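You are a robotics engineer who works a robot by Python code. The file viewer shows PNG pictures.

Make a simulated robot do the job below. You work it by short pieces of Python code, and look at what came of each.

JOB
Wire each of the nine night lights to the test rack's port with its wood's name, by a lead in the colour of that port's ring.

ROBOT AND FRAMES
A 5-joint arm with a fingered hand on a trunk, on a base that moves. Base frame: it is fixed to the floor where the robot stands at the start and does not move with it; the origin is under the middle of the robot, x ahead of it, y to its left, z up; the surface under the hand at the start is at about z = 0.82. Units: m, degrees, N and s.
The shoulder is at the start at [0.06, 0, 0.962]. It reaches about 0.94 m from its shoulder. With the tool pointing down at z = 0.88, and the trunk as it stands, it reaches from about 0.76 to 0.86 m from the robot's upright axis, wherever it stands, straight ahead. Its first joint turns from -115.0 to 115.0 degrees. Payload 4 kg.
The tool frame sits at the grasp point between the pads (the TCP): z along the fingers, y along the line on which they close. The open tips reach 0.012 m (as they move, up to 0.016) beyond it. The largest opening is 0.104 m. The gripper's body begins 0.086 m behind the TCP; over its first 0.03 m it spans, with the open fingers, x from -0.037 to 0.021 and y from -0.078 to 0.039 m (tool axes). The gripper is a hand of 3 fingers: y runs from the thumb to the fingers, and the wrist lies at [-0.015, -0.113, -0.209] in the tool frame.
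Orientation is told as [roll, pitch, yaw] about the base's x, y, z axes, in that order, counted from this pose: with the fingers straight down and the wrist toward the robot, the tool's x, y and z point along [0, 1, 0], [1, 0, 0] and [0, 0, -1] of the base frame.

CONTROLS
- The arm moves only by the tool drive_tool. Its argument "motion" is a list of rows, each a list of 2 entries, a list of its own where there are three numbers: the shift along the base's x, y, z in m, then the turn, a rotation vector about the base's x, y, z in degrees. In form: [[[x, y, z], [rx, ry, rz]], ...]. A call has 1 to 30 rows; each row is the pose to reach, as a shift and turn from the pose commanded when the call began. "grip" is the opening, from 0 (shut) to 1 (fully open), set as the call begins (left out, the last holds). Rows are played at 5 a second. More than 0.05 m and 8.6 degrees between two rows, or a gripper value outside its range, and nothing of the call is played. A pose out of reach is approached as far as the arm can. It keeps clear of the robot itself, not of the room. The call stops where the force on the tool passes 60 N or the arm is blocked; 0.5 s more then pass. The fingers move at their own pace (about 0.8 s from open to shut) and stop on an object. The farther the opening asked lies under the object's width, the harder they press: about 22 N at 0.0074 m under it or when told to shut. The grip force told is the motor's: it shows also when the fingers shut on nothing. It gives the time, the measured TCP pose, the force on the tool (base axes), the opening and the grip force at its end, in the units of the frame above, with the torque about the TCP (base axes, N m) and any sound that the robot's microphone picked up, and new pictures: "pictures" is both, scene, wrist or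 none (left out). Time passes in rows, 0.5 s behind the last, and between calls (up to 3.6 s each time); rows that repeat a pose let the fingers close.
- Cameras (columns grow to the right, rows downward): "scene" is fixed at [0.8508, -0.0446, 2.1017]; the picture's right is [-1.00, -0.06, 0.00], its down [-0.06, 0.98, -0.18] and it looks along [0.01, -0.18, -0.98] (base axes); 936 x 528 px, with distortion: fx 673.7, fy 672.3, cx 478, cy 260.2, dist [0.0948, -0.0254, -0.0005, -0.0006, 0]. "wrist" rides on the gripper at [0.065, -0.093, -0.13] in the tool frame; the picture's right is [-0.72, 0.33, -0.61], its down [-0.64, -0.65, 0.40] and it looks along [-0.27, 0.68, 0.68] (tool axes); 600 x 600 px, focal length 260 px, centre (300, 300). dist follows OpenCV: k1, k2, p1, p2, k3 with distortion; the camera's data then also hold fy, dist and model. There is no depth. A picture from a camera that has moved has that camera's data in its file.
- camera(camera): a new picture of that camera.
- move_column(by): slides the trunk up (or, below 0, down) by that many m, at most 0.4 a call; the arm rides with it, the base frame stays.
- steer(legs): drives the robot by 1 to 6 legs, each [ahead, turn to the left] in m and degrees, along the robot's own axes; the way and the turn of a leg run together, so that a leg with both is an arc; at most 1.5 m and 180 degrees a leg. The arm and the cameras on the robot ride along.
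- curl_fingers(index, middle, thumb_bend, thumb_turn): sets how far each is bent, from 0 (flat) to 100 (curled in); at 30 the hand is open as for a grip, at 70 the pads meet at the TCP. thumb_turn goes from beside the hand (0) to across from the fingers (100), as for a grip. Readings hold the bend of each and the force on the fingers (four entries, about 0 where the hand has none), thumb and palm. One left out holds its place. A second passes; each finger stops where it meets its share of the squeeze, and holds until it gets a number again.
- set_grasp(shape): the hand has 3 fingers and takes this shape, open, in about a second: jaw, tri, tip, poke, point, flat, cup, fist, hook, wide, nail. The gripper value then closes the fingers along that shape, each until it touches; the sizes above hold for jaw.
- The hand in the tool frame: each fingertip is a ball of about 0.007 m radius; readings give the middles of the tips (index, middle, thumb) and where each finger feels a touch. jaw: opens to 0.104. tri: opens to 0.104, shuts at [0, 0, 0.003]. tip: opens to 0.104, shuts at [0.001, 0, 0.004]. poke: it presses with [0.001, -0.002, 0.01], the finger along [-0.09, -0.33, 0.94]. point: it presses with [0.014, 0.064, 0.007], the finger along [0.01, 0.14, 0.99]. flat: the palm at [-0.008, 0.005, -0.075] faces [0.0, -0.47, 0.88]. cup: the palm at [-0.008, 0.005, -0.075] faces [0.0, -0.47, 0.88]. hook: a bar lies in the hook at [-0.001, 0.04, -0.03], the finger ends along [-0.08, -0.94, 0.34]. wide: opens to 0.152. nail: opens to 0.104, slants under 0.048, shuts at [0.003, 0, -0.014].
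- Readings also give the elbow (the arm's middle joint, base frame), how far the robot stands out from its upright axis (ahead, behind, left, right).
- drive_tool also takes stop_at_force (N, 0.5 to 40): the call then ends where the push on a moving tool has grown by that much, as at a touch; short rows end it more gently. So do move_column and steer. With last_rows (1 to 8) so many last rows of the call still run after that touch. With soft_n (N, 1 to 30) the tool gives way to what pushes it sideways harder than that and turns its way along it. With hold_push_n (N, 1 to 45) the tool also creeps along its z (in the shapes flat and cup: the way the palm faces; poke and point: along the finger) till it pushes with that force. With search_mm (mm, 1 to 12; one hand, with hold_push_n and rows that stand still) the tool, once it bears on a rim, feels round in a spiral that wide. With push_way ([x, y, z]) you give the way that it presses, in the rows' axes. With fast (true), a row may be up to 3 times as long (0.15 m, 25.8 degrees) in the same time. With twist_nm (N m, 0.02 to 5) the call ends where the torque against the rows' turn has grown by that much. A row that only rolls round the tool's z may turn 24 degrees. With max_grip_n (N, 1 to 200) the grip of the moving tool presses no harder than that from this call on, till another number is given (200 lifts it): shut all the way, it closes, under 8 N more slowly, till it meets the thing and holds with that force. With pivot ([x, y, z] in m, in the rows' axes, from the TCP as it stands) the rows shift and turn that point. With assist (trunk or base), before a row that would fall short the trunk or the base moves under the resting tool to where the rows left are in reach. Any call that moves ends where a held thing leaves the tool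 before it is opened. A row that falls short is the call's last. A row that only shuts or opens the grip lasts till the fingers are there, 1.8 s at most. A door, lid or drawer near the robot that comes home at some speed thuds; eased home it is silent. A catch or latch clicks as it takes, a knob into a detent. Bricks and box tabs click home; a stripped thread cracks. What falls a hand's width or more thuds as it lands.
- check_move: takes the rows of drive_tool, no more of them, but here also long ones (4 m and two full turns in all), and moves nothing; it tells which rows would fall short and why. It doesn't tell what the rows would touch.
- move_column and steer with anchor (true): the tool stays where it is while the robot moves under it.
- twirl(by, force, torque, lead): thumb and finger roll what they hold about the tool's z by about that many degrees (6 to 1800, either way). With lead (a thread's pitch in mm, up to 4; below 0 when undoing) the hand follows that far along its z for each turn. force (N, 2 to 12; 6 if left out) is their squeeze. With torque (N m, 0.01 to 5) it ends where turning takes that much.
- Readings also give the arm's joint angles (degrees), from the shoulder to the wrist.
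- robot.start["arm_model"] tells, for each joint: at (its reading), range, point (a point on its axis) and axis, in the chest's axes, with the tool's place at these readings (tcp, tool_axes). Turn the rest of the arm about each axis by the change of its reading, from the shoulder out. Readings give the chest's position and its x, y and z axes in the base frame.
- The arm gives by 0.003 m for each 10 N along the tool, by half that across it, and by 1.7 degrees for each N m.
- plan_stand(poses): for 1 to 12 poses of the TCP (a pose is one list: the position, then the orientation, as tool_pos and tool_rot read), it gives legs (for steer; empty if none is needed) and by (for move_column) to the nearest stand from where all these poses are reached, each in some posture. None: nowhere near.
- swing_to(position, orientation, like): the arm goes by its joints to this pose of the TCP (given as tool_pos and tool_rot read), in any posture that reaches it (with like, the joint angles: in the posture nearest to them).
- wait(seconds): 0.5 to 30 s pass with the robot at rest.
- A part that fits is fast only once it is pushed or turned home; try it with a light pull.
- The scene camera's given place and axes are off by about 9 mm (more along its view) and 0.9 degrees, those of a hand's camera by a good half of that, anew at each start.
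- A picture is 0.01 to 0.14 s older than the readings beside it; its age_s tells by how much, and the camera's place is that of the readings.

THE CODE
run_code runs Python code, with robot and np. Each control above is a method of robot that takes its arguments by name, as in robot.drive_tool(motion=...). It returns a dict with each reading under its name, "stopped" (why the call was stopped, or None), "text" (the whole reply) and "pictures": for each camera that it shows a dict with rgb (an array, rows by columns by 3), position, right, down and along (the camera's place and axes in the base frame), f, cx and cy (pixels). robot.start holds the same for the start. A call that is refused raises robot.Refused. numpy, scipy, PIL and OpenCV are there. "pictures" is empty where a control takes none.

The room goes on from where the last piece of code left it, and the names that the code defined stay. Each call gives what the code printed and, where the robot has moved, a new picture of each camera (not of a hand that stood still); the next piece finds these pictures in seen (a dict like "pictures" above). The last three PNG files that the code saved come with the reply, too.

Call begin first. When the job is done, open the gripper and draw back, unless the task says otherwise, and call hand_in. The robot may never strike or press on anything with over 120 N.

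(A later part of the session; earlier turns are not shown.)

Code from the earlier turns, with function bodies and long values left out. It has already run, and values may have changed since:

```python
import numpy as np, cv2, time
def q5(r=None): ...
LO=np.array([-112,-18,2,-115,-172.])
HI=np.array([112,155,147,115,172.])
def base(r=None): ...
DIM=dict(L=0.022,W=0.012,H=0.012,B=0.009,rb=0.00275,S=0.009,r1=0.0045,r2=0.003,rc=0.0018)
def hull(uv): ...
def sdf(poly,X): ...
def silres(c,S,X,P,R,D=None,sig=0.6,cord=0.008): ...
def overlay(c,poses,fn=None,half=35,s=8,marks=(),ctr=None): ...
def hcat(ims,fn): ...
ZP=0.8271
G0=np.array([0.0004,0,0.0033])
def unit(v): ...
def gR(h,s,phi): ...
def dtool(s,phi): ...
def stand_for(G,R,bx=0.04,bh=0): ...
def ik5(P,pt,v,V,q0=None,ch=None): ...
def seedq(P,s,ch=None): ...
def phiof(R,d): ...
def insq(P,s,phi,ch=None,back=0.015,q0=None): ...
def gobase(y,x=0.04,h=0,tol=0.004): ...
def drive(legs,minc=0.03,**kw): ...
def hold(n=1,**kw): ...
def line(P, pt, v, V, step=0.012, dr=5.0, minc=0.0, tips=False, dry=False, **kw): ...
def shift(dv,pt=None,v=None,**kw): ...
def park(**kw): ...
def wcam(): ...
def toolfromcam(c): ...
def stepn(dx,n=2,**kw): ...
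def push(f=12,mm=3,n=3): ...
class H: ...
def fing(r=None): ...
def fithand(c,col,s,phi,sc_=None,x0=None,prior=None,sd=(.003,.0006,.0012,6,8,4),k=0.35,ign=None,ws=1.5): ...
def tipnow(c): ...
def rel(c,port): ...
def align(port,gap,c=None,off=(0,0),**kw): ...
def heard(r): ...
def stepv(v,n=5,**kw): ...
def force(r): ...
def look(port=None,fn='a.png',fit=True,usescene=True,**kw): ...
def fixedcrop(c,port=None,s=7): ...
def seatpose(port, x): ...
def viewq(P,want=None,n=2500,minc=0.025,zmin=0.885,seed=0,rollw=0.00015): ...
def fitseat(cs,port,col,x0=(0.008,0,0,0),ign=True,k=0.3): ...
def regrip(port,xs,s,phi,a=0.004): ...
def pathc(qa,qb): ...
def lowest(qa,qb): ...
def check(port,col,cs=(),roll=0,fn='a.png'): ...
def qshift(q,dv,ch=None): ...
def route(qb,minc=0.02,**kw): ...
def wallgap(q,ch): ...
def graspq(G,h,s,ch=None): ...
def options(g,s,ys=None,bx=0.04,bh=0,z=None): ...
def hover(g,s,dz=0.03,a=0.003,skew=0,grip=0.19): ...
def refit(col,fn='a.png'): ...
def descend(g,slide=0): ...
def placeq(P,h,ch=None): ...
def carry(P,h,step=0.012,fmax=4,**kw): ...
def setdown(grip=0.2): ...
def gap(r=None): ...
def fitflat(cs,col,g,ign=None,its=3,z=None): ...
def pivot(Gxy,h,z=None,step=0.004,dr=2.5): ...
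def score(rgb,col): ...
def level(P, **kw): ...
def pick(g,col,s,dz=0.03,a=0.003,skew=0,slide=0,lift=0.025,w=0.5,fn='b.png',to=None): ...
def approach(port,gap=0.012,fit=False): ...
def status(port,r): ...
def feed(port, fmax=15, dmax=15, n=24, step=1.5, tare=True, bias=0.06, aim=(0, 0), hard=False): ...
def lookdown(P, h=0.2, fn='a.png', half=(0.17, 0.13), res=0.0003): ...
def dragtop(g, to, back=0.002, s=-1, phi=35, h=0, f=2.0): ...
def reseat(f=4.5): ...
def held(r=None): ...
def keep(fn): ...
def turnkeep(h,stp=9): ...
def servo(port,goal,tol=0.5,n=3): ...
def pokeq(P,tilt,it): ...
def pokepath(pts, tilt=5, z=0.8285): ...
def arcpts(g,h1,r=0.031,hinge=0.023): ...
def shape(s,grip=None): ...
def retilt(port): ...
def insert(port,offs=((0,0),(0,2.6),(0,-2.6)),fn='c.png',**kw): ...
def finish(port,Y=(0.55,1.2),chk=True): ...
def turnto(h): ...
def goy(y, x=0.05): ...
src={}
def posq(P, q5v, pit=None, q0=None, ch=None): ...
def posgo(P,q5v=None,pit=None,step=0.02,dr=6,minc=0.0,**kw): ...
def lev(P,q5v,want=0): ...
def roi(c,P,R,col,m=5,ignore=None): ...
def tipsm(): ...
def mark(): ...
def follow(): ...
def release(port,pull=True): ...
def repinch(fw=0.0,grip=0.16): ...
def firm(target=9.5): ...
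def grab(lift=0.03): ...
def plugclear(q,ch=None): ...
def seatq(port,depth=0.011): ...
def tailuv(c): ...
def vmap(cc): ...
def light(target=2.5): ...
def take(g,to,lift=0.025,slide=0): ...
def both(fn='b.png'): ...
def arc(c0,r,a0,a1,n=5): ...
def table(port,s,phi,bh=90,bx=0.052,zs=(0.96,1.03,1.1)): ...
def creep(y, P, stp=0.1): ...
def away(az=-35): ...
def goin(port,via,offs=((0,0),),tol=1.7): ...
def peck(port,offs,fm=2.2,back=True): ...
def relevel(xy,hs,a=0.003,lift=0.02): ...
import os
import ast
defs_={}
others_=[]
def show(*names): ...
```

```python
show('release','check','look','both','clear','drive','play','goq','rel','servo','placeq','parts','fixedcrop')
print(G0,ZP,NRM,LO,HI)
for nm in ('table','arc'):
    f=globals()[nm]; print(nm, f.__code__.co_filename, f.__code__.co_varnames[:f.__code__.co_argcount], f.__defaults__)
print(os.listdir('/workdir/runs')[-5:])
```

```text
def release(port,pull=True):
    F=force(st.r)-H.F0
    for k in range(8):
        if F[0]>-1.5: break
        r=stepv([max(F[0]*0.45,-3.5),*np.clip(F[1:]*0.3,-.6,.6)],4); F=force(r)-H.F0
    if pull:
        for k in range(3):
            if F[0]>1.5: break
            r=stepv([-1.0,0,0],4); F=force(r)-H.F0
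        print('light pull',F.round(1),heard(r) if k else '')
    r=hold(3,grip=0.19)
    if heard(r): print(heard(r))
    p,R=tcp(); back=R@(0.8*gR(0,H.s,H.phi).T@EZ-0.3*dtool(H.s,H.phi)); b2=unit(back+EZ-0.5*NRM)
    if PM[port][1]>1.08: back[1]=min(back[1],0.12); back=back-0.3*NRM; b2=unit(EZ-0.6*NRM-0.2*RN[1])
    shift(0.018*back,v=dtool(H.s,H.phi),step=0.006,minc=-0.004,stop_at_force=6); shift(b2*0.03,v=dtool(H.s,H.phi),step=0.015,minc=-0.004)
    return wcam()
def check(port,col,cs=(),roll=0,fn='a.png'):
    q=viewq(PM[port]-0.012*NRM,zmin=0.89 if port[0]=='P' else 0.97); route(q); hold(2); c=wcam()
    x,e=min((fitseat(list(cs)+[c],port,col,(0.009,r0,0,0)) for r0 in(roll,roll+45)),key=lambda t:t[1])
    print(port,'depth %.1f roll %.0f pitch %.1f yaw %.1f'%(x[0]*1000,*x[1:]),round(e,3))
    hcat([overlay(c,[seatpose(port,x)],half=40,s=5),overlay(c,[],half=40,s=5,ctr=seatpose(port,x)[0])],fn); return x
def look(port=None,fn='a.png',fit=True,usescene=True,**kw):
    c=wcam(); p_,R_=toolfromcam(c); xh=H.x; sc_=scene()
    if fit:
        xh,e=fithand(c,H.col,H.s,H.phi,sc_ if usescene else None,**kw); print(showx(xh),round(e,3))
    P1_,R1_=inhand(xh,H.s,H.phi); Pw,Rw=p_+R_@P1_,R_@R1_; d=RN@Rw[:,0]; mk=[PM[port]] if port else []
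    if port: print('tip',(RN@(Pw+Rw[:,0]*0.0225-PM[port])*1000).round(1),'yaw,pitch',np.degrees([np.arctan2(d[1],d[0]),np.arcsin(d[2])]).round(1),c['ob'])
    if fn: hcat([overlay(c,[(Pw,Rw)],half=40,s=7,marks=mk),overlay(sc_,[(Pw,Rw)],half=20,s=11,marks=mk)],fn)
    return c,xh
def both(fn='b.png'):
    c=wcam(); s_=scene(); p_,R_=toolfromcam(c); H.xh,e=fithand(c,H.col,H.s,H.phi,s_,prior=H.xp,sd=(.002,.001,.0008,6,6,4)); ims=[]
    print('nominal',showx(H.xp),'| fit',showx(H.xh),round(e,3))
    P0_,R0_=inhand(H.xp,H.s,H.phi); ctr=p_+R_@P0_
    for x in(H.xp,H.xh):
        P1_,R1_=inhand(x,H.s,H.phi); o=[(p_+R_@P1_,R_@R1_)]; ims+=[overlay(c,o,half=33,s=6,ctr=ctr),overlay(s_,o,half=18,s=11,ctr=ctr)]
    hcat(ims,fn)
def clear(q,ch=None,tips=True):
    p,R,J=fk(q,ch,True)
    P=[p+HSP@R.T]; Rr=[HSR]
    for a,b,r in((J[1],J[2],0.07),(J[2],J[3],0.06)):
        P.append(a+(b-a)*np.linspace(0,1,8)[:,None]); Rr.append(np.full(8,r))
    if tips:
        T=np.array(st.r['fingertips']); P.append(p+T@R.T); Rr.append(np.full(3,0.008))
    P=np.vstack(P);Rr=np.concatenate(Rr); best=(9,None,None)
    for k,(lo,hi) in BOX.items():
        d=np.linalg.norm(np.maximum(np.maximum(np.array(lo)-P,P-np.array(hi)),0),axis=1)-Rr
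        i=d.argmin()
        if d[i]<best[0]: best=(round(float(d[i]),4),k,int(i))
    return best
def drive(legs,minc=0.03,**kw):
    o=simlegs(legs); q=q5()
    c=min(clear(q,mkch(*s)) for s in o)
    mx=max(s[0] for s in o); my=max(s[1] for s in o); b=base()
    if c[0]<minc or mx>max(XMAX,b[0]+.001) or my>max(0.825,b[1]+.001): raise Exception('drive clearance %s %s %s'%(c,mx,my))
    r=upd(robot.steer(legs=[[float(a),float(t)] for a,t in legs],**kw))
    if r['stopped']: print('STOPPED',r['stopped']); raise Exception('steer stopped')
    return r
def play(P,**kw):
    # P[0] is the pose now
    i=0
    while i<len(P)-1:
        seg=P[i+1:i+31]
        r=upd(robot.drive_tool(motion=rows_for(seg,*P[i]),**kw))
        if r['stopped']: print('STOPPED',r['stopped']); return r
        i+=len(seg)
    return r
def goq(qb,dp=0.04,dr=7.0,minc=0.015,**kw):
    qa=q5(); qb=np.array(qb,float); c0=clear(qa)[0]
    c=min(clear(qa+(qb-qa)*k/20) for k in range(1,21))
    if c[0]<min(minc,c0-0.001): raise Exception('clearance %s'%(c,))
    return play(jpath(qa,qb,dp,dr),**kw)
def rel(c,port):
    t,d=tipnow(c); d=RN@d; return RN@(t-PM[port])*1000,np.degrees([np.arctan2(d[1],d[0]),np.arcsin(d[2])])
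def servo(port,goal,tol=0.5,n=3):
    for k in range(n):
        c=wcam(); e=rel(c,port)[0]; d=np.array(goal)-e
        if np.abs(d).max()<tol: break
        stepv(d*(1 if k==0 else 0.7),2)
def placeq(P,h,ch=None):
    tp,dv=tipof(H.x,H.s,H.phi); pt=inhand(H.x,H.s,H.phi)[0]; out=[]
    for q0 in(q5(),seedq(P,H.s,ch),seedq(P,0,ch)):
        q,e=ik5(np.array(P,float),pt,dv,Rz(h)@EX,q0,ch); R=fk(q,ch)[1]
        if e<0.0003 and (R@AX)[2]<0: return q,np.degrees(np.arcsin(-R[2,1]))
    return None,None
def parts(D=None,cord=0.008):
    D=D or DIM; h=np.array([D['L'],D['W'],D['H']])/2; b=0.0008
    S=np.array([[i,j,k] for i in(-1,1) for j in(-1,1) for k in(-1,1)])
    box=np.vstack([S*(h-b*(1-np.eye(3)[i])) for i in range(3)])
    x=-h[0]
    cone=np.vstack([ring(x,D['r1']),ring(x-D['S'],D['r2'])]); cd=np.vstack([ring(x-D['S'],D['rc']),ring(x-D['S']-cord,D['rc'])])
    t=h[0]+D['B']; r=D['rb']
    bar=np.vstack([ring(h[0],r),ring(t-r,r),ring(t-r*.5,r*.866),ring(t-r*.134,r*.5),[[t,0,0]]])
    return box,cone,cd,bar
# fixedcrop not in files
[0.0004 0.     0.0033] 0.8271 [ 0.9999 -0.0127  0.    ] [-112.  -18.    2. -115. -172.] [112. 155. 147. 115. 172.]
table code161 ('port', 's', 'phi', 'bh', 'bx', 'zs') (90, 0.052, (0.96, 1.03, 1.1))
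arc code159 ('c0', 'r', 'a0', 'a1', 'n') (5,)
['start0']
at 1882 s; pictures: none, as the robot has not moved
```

```python
firm(9.5); fing()
print(base(), q5().round(0))
L=survey('a.png',Y=(0.3,1.2),res=0.0006)
both('b.png')
```

```text
w 0.007 g 9.9 ff 9.6 9.5 tips [0.0011, 0.0102, 0.0038] [0.0002, -0.0121, 0.0033] touch [[0.0011, 0.0058, 0.0041], None, [0.0009, -0.0059, 0.0037]] F [ 0.2  0.2 -0.2]
(np.float64(0.051667809680529087), np.float64(0.7992493337143403), np.float64(90.01424495906322)) [ 90.  29. 126. -12.   0.]
0 r 0.8153 0.7964 4 0.75 | 1 r 0.7919 0.3970 -18 0.72 | 2 r 0.7423 0.5427 128 0.71 | 3 r 0.8095 1.0563 8 0.69 | 4 y 0.6604 0.8747 115 0.88 | 5 y 0.8193 0.9901 -1 0.77 | 6 y 0.8189 0.9257 -1 0.76 | 7 y 0.8195 0.6633 -12 0.69 | 8 b 0.6364 0.5381 57 0.9 | 9 b 0.6635 0.5220 58 0.89 | 10 b 0.8015 1.0050 13 0.63 | 
nominal a,l,u [ 3.   0.  -3.7] r,p,y [0. 0. 0.] | fit a,l,u [ 3.1  0.4 -5.1] r,p,y [-6.3 10.9  6. ] 0.163
at 1888 s; pictures: scene, wrist, a.png, b.png
```

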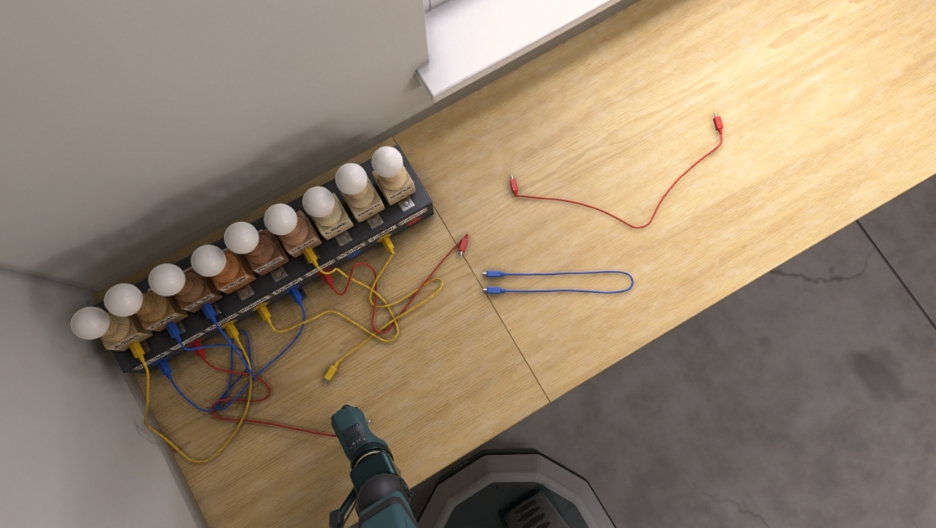

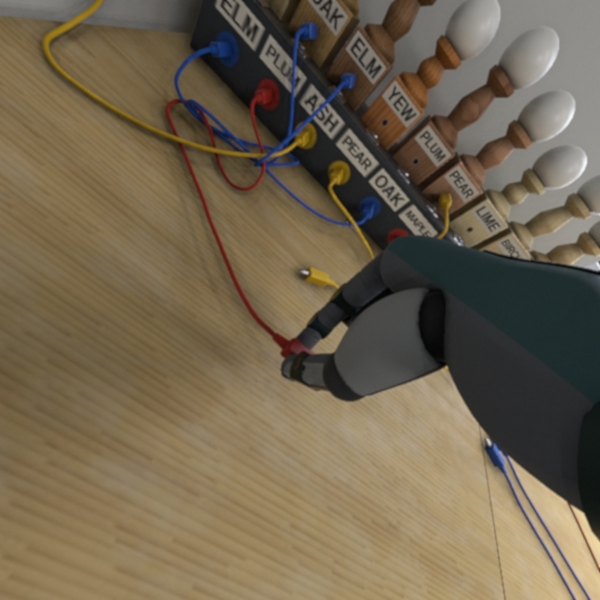

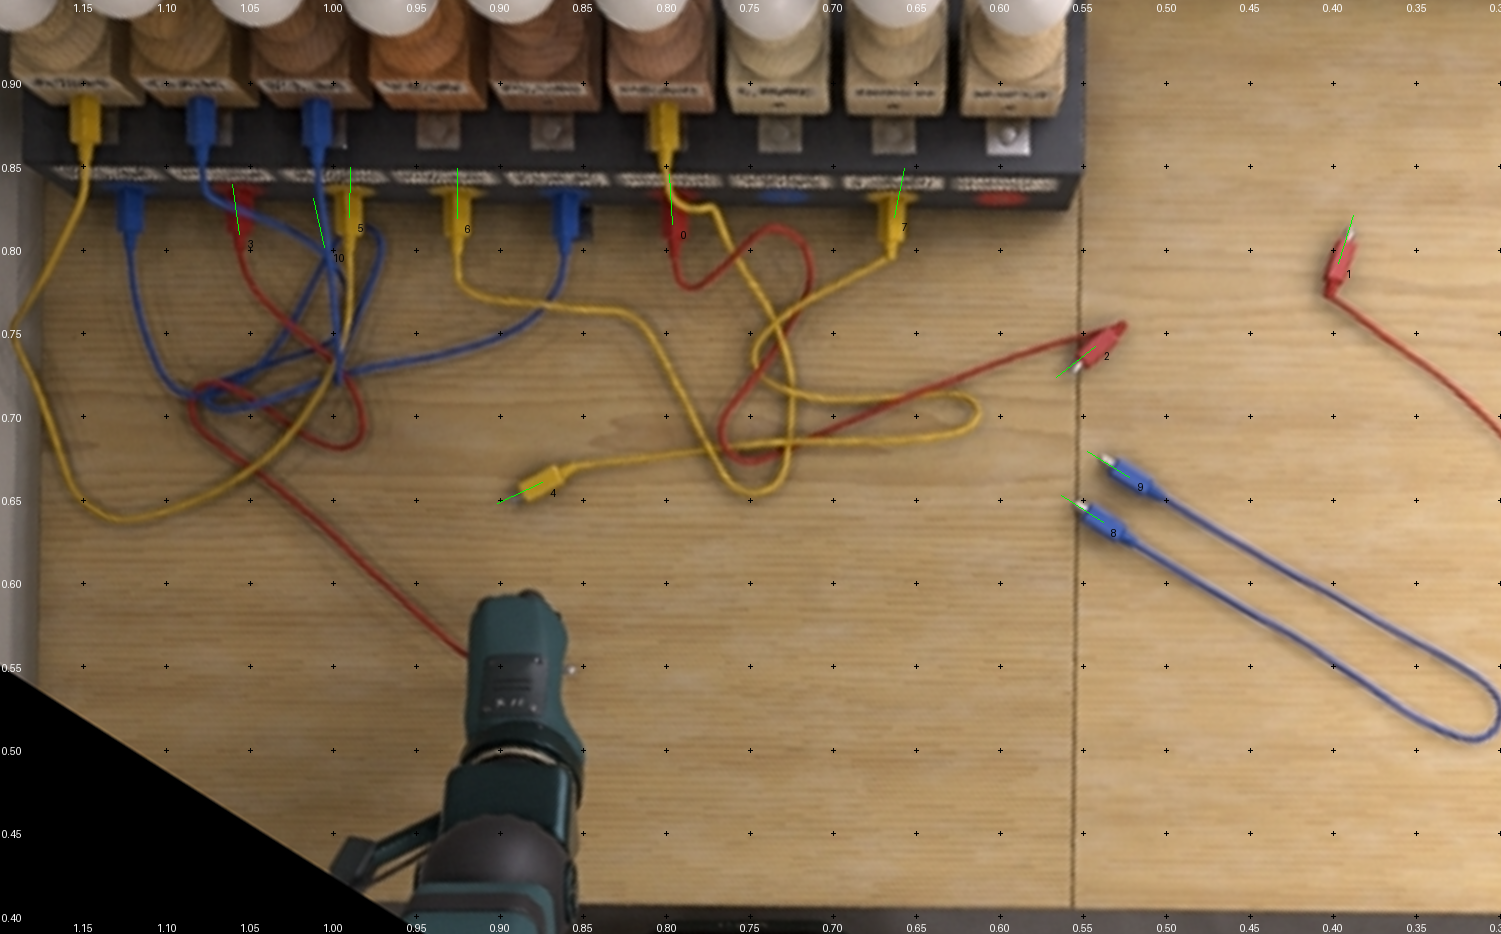

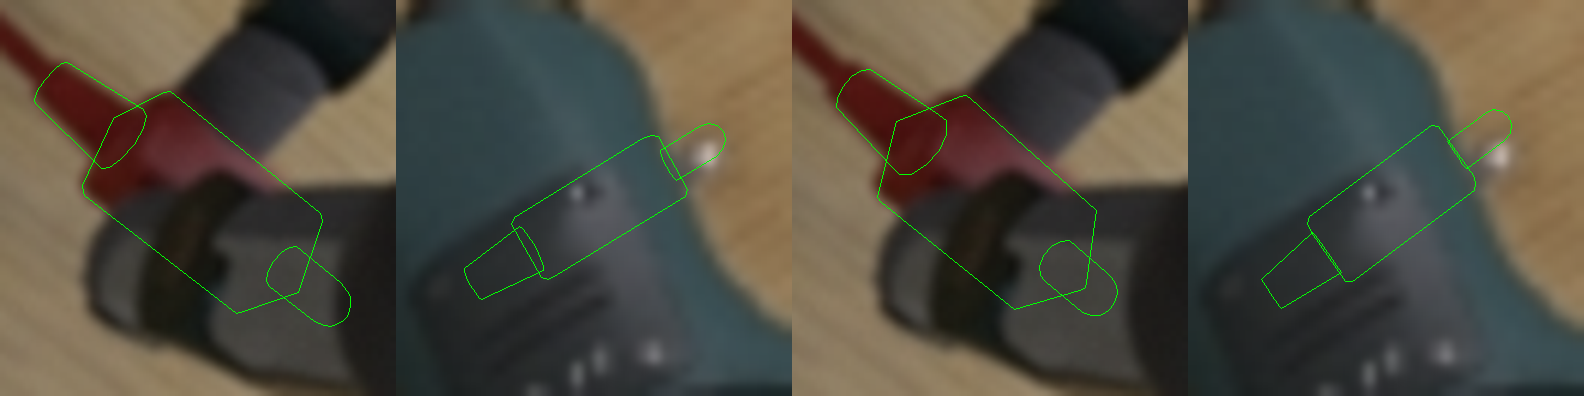

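```python
H.x=H.xp.copy()
posgo([0.60,0.87,0.885],step=0.012)
creep(0.635,[0.64,0.86,0.895])
posgo([0.72,0.83,0.93],step=0.008)
L=survey('a.png',Y=(0.55,1.2),res=0.0006)
```

```text
at [0.6   0.869 0.884] heading -91 pitch -0 roll -0 F [ 0.1  0.2 -0.6] True
at [0.641 0.902 0.895] heading -88 pitch -0 roll -1 F [-0.2  0.2  0.3] True
at [0.64  0.902 0.895] heading -80 pitch -0 roll -0 F [-0.8 -0.6  0.6] True
base [ 0.051  0.634 90.097] True
at [0.722 0.83  0.931] heading -80 pitch -0 roll -0 F [0.2 0.7 0.2] True
0 r 0.8153 0.7964 4 0.76 | 1 r 0.8094 1.0562 9 0.7 | 2 y 0.8193 0.9902 -1 0.77 | 3 y 0.8195 0.9257 -1 0.75 | 4 y 0.8194 0.6634 -12 0.69 | 5 b 0.8182 0.8591 -5 0.65 | 6 b 0.7994 1.0037 14 0.65 |
at 1898 s; pictures: scene, wrist, a.png
```

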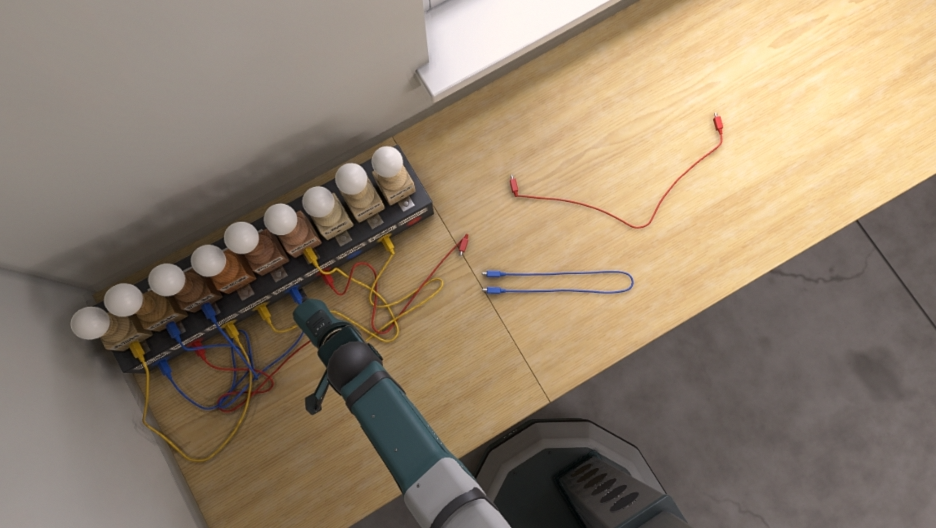

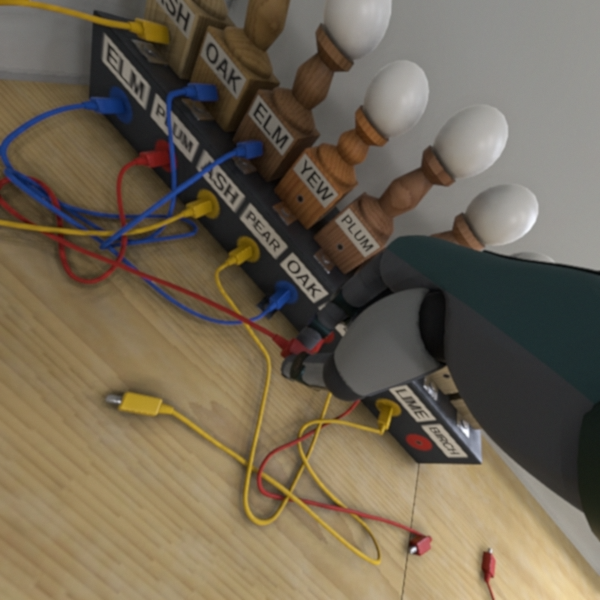

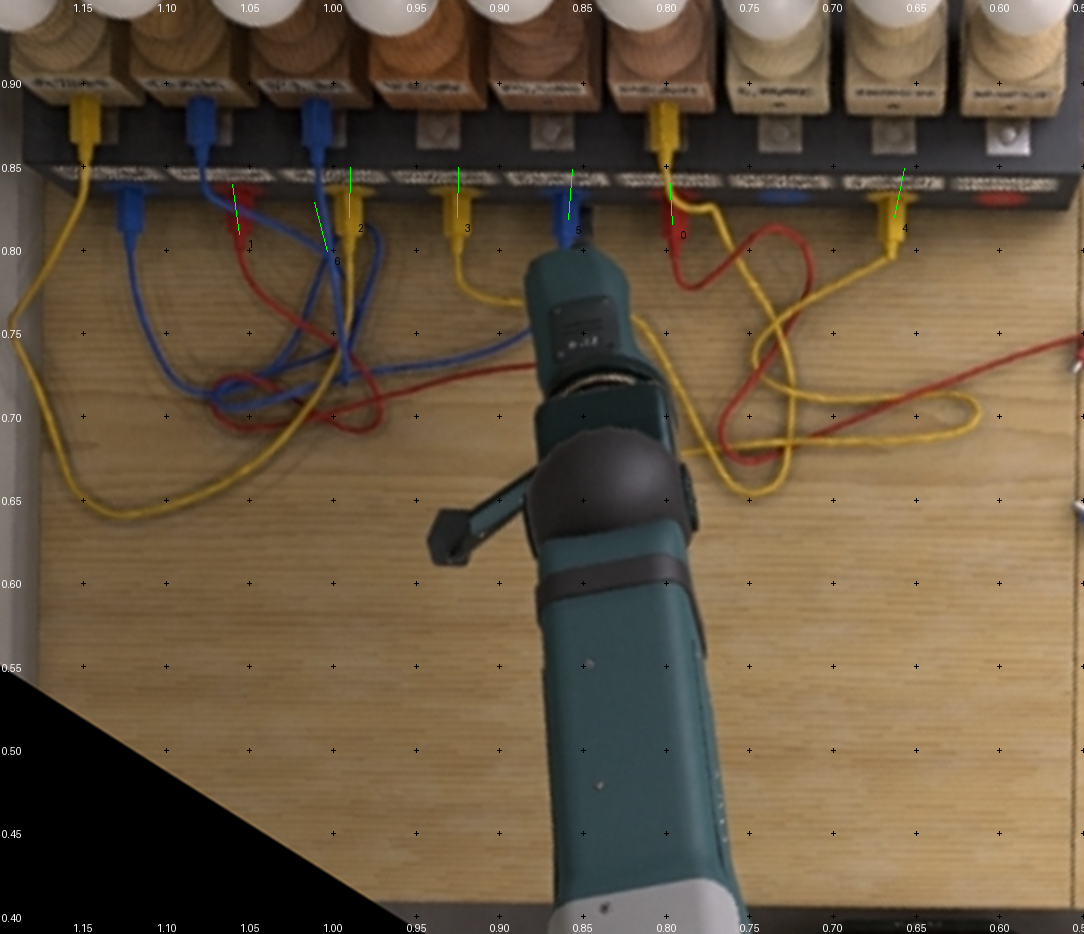

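```python
posgo([0.73,0.795,0.945],step=0.006)
posgo([0.735,0.765,0.955],step=0.006)
L=survey('a.png',Y=(0.55,1.2),res=0.0006)
table('L4',-1,45)
for h in (-50,-40,-35,-30,-25): options([0.715,0.85,h],-1)
```

```text
at [0.732 0.794 0.948] heading -83 pitch -0 roll -0 F [ 0.4  0.4 -0.3] True
at [0.734 0.765 0.957] heading -86 pitch -0 roll -0 F [ 0.8  0.8 -0.4] True
0 r 0.8099 1.0561 10 0.69 | 1 y 0.8185 0.9257 -1 0.77 | 2 y 0.8194 0.6634 -12 0.69 | 3 y 0.8229 0.9900 2 0.63 | 4 b 0.7457 0.9807 -159 0.65 | 
L4 -1 45 0.96 0.45:-- | 0.40:-- | 0.35:-- | 0.30:-- | 0.25:-- | 0.20:r37 q3=28 c5 | 0.10:r42 q3=39 c3
L4 -1 45 1.03 0.45:-- | 0.40:-- | 0.35:-- | 0.30:-- | 0.25:r34 q3=31 c6 | 0.20:r37 q3=39 c5 | 0.10:r42 q3=47 c3
L4 -1 45 1.1 0.45:-- | 0.40:-- | 0.35:-- | 0.30:r32 q3=22 c7 | 0.25:r34 q3=36 c6 | 0.20:r37 q3=43 c5 | 0.10:r42 q3=50 c3
None (array([ 76.,  52.,  87.,  -1., -33.]), np.float64(21.7), (0.0144, 'bench', 10))
None (array([ 75.,  51.,  92., -11., -46.]), np.float64(32.4), (0.0127, 'bench', 10))
None (array([ 75.,  51.,  95., -18., -54.]), np.float64(39.2), (0.0114, 'bench', 10))
None (array([ 75.,  52.,  98., -28., -62.]), np.float64(48.1), (0.0095, 'bench', 10))
None (array([ 74.,  55., 102., -44., -71.]), np.float64(60.8), (-0.0078, 'bench', 0))
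at 1902 s; pictures: scene, wrist, a.png
```

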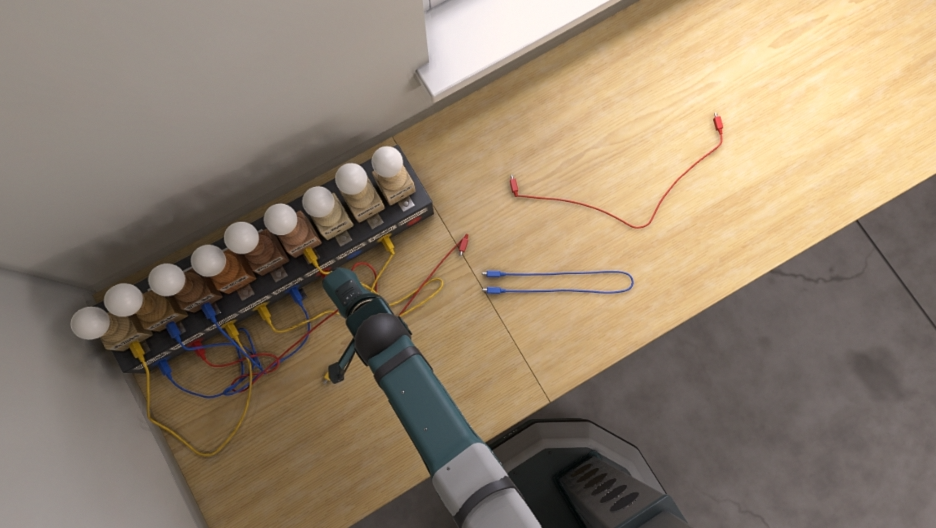

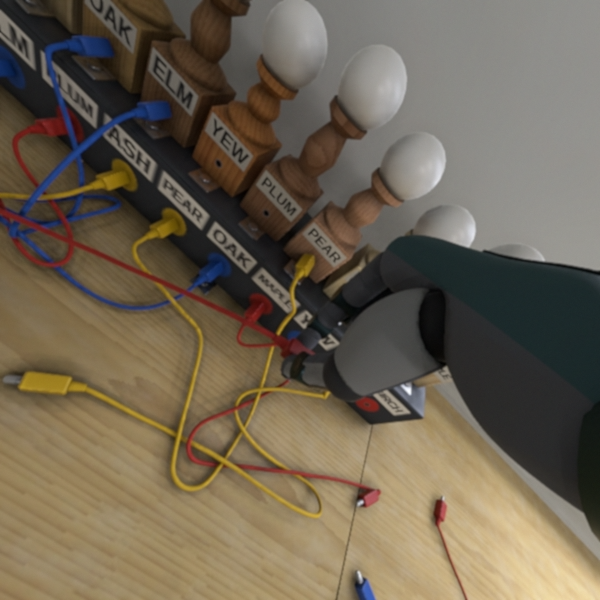

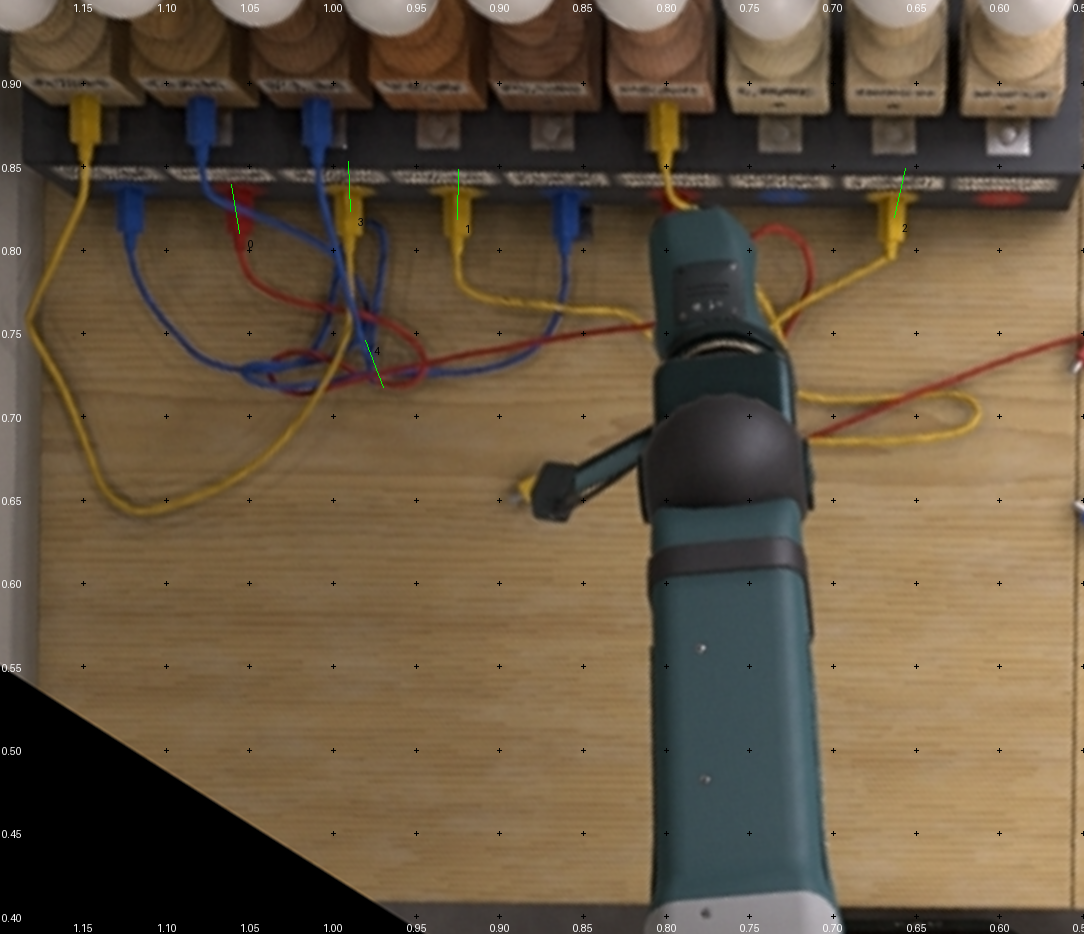

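```python
posgo([0.715,0.82,0.885],step=0.01)
posgo([0.712,0.845,0.845],step=0.008)
ok=relevel((0.712,0.845),[-65,-50,-40,-32])
print(ok,H.phi,H.x)
L=survey('a.png',Y=(0.55,1.2),res=0.0006)
```

```text
at [0.717 0.82  0.886] heading -81 pitch -0 roll -0 F [-0.4  0.1 -0.2] True
at [0.712 0.845 0.846] heading -79 pitch -0 roll -0 F [ 0.4  0.7 -0.2] True
pivot phi 9.5 [0.7117 0.8455 0.8308]
  w 0.0051 g 2.6 ff 3.7 4.6 tips [0.0011, 0.0103, 0.0042] [0.0012, -0.0122, 0.0038] touch [[0.0008, 0.0061, 0.0043], None, [0.0024, -0.009, 0.006]] F [-0.2  0.8  1.8]
pivot phi 22.3 [0.7116 0.8457 0.8304]
  w 0.005 g 3.4 ff 4.1 5.7 tips [0.0011, 0.0103, 0.0042] [0.0012, -0.0122, 0.0038] touch [[0.0005, 0.0055, 0.0039], None, [0.0018, -0.0099, 0.0069]] F [0.8 1.4 3.1]
pivot phi 32.8 [0.7117 0.8443 0.8305]
  w 0.0072 g 2.8 ff 5.5 7.2 tips [0.0011, 0.0103, 0.0042] [0.0012, -0.0109, 0.003] touch [[0.0019, 0.0083, 0.0057], None, [0.0025, -0.0095, 0.007]] F [-0.7  1.1  4.8]
pivot phi 45.2 [0.7126 0.8455 0.8303]
  w 0.0074 g 3.0 ff 8.0 6.5 tips [0.0011, 0.0103, 0.0042] [0.0008, -0.0125, 0.0024] touch [[0.0017, 0.0089, 0.008], None, [0.0008, -0.0095, 0.0055]] F [-0.9  0.1  8. ]
  w 0.0061 g 5.2 ff 5.8 5.8 tips [0.0015, 0.0111, 0.0037] [0.0017, -0.0119, 0.0034] touch [[0.0018, 0.0063, 0.0041], None, [0.0009, -0.0062, 0.0039]] F [-0.3 -0.1  0.1]
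nominal a,l,u [ 3.   0.  -3.2] r,p,y [0. 0. 0.] | fit a,l,u [ 2.4 -0.4 -2.2] r,p,y [ 0.3 -6.3 -5.8] 0.11
True 45.199650932909066 [ 0.003   0.     -0.0032  0.      0.      0.    ]
0 r 0.7171 0.8460 -38 0.83 | 1 r 0.8154 0.7964 4 0.75 | 2 r 0.8093 1.0564 8 0.7 | 3 y 0.8182 0.9257 -2 0.77 | 4 y 0.8193 0.6633 -12 0.7 | 5 y 0.8218 0.9913 2 0.68 | 6 b 0.7894 1.0017 -172 0.62 |
at 1917 s; pictures: scene, wrist, b.png, a.png
```

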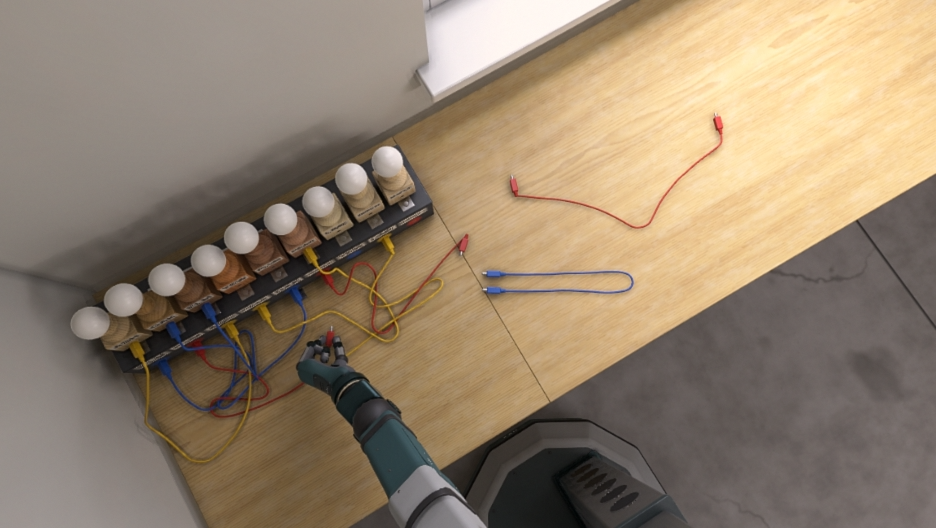

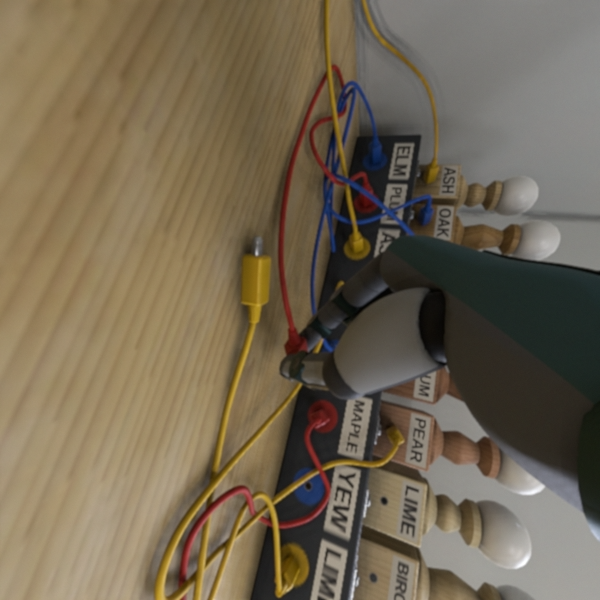

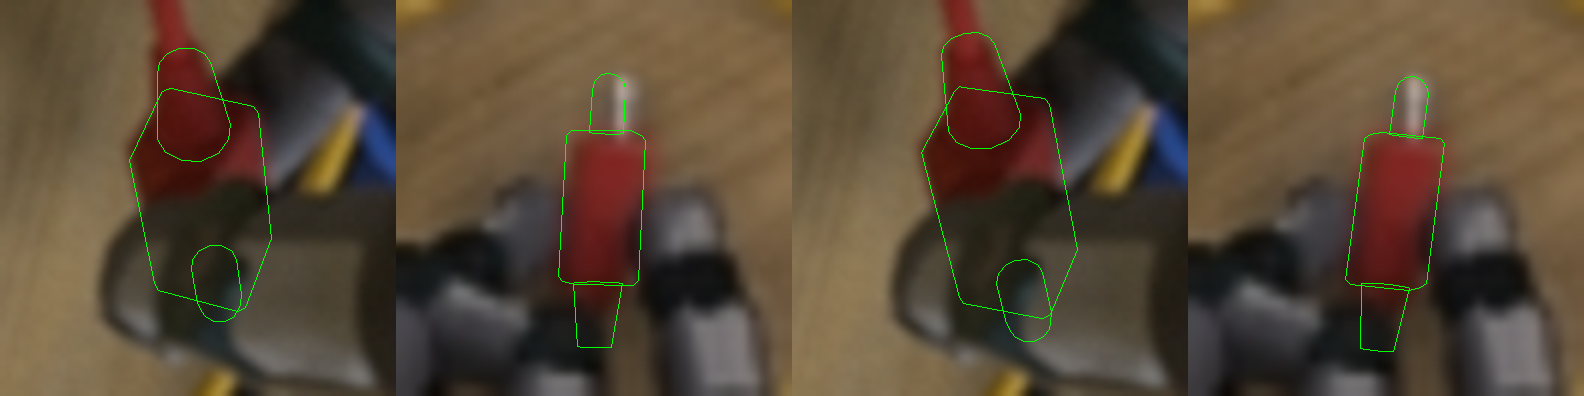

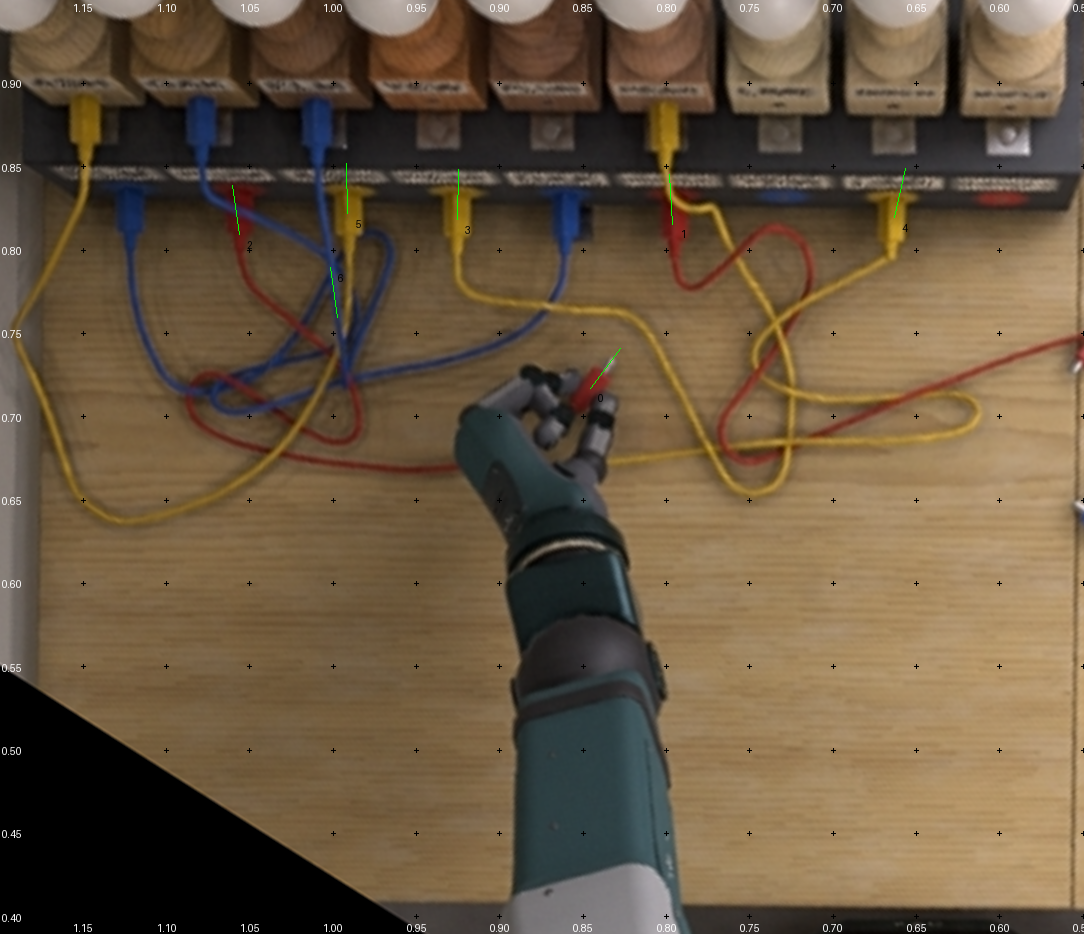

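```python
firm(9.5); fing()
carry([0.72,0.845,0.89],-25,step=0.008)
carry([0.76,0.845,0.93],-8,step=0.008)
both('b.png')
```

```text
w 0.0067 g 9.9 ff 9.3 9.3 tips [0.0009, 0.0097, 0.0041] [0.0008, -0.0124, 0.0033] touch [[0.0008, 0.0061, 0.0046], None, [0.0005, -0.0062, 0.0035]] F [0.2 0.2 0. ]
carried F [ 0.5 -0.2 -0.4] w 0.0067 
carried F [ 0.1 -0.6 -0.1] w 0.0067 
nominal a,l,u [ 3.   0.  -3.2] r,p,y [0. 0. 0.] | fit a,l,u [ 3.  -0.6 -2.9] r,p,y [-0.3 -7.5 -9.3] 0.119
at 1924 s; pictures: scene, wrist, b.png
```

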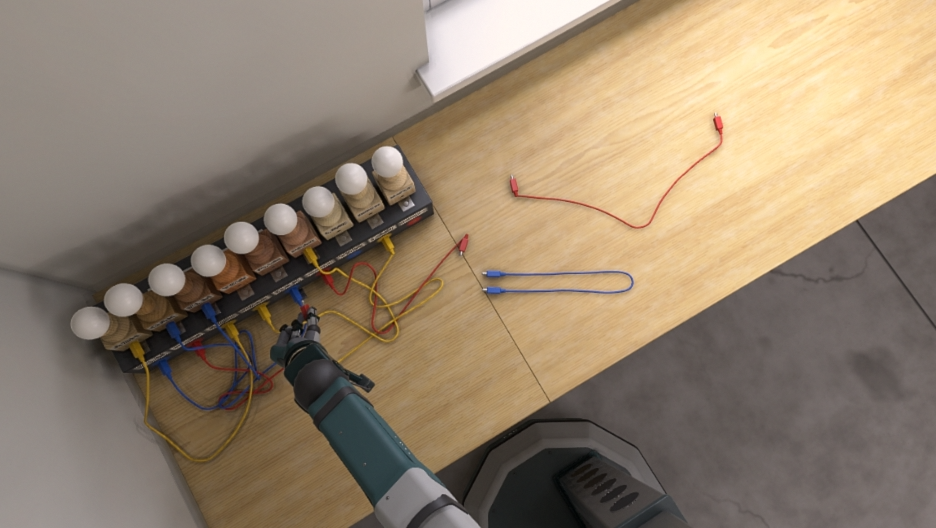

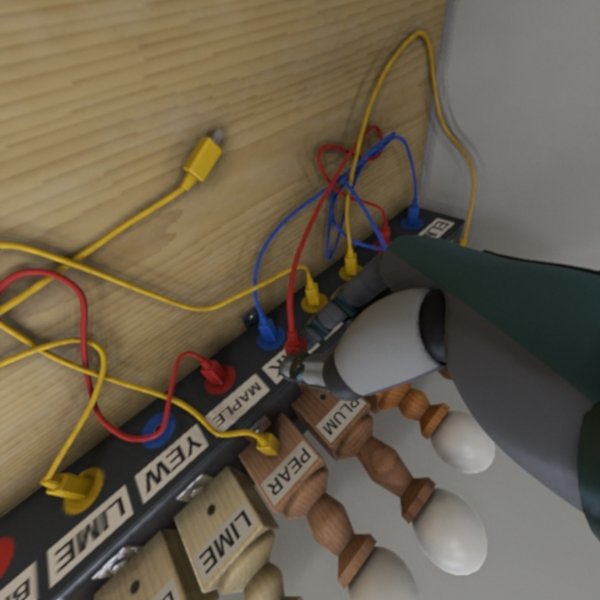

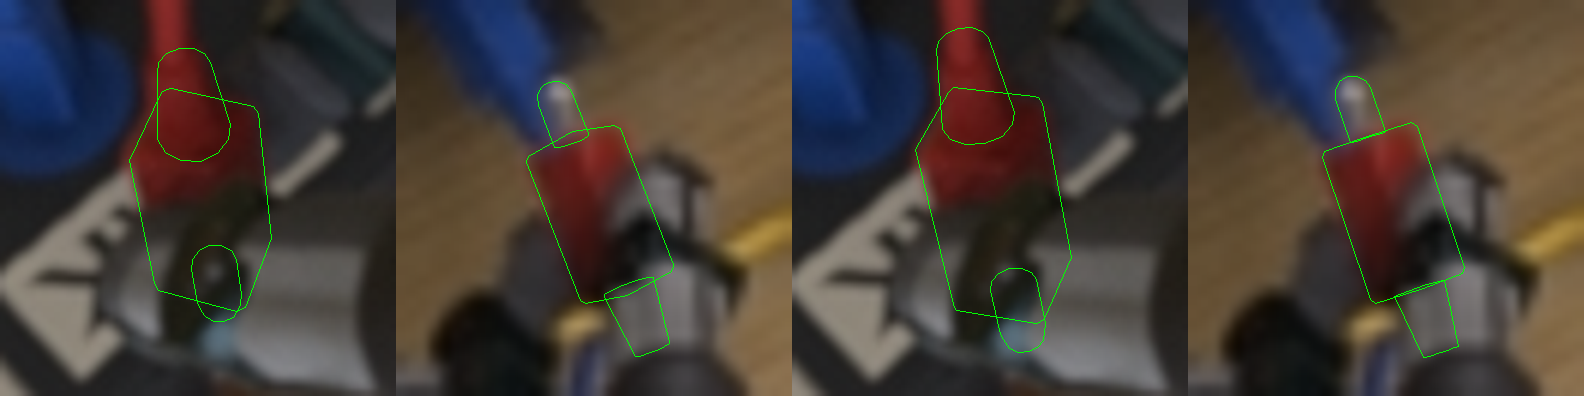

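```python
c=wcam(); s_=scene(); p_,R_=toolfromcam(c)
def cands(xs,fn='b.png',c=None,half=24,s=10,sh=0.0):
    c=c or wcam(); p_,R_=toolfromcam(c); ims=[]
    P0_,R0_=inhand(xs[0],H.s,H.phi); ctr=p_+R_@(P0_+sh*R0_[:,0])
    ims.append(overlay(c,[],half=half,s=s,ctr=ctr))
    for x in xs:
        P1_,R1_=inhand(x,H.s,H.phi); ims.append(overlay(c,[(p_+R_@P1_,R_@R1_)],half=half,s=s,ctr=ctr))
    hcat(ims,fn)
cands([np.array([.003,0,-.0032,0,0,0]),np.array([.003,0,-.0034,0,-5,-2]),np.array([.003,-.0004,-.0031,0,-7,-6])],c=c,sh=-0.012,half=22,s=10)
print(DIM)
```

```text
{'L': 0.025, 'W': 0.0113, 'H': 0.0113, 'B': 0.01, 'rb': 0.00275, 'S': 0.0105, 'r1': 0.004, 'r2': 0.0028, 'rc': 0.0018}
at 1924 s; pictures: b.png
```

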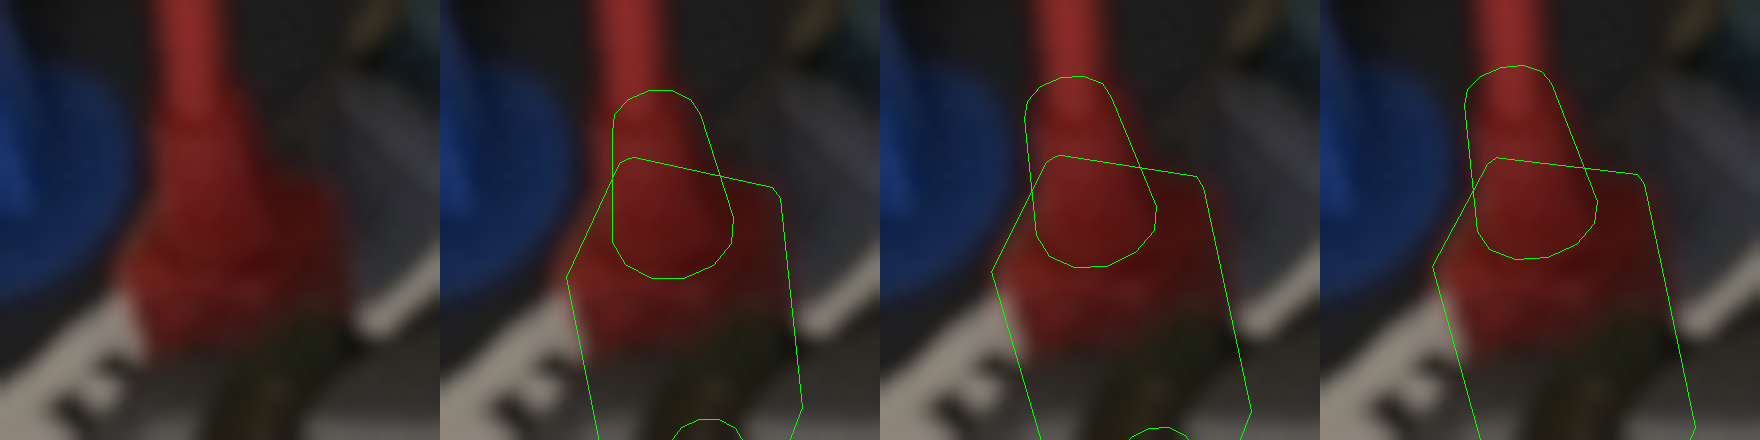

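```python
H.x=np.array([.003,-.0002,-.0033,0,-4.4,-2.2])
print(goin('L4',[([0.80,0.855,0.927],-1)]))
```

```text
carried F [ 0.3  0.2 -0.2] w 0.0073 
at port q [  75.1   64.2   44.2   40.2 -101.1] roll 36
  w 0.0073 g 10.2 ff 10.3 10.2 tips [0.0009, 0.0097, 0.0041] [0.0013, -0.0112, 0.0028] touch [[0.0006, 0.0062, 0.0048], None, [0.0014, -0.0062, 0.0028]] F [ 0.2 -0.6  0.7]
tail moved [0.5 0.6]
tip [-12.9   0.4   0.6] yaw,pitch [-0.   0.2] ['L6']
seat q [  76.   76.   21.   52. -102.] True (0.009, 'rack2', 10) (0.0483, 'L5', 14)
[0. 0.] -3.1(0.9,0.2) F0.6(0.2,0.3) t0.1,-0.1 | -1.7(0.3,-0.0) F-0.0(0.4,-0.5) t0.1,-0.2 | -0.5(-0.4,-0.2) F0.3(-0.1,-0.1) t0.1,-0.2 | -0.5(-0.3,-0.1) F0.0(0.2,-0.2) t0.0,-0.2 | 2.0(-0.3,-1.0) F0.5(-0.2,-0.0) t0.1,-0.2 | 3.3(-0.2,0.3) F-0.5(0.5,-1.1) t0.9,-0.2
3.0(0.5,0.6) F-1.9(1.0,-0.5) | 3.5(0.7,1.2) F-3.4(1.3,-0.9) | 4.5(-0.3,-0.3) F-4.4(2.1,-0.4) | 5.9(0.5,0.3) F-7.3(1.9,0.0) | 6.4(0.4,0.1) F-8.2(1.9,0.1) | 8.9(-0.6,-0.7) F-7.6(2.8,-0.1) | 10.3(-1.1,-0.2) F-8.3(1.7,0.8) {'heard': 'snap'} | 11.6(-0.3,-0.5) F-8.7(1.9,0.6) | 11.6(-0.4,-0.5) F-8.9(2.3,0.4) | 12.1(-0.1,-0.7) F-10.7(2.1,-0.2) {'out of reach, approached as far as the arm can': 'row 2 (row 2: the arm is stretched; short by 0.003 m and 0.0 degrees)'}
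  w 0.0053 g 22.1 ff 23.6 21.5 tips [0.0017, 0.0093, 0.0038] [0.0021, -0.0114, 0.0027] touch [[0.0019, 0.0061, 0.0042], None, [0.0022, -0.0059, 0.0031]] F [-11.1   2.3  -0.3]
SNAP
True
at 1949 s; pictures: scene, wrist, a.png, c.png
```

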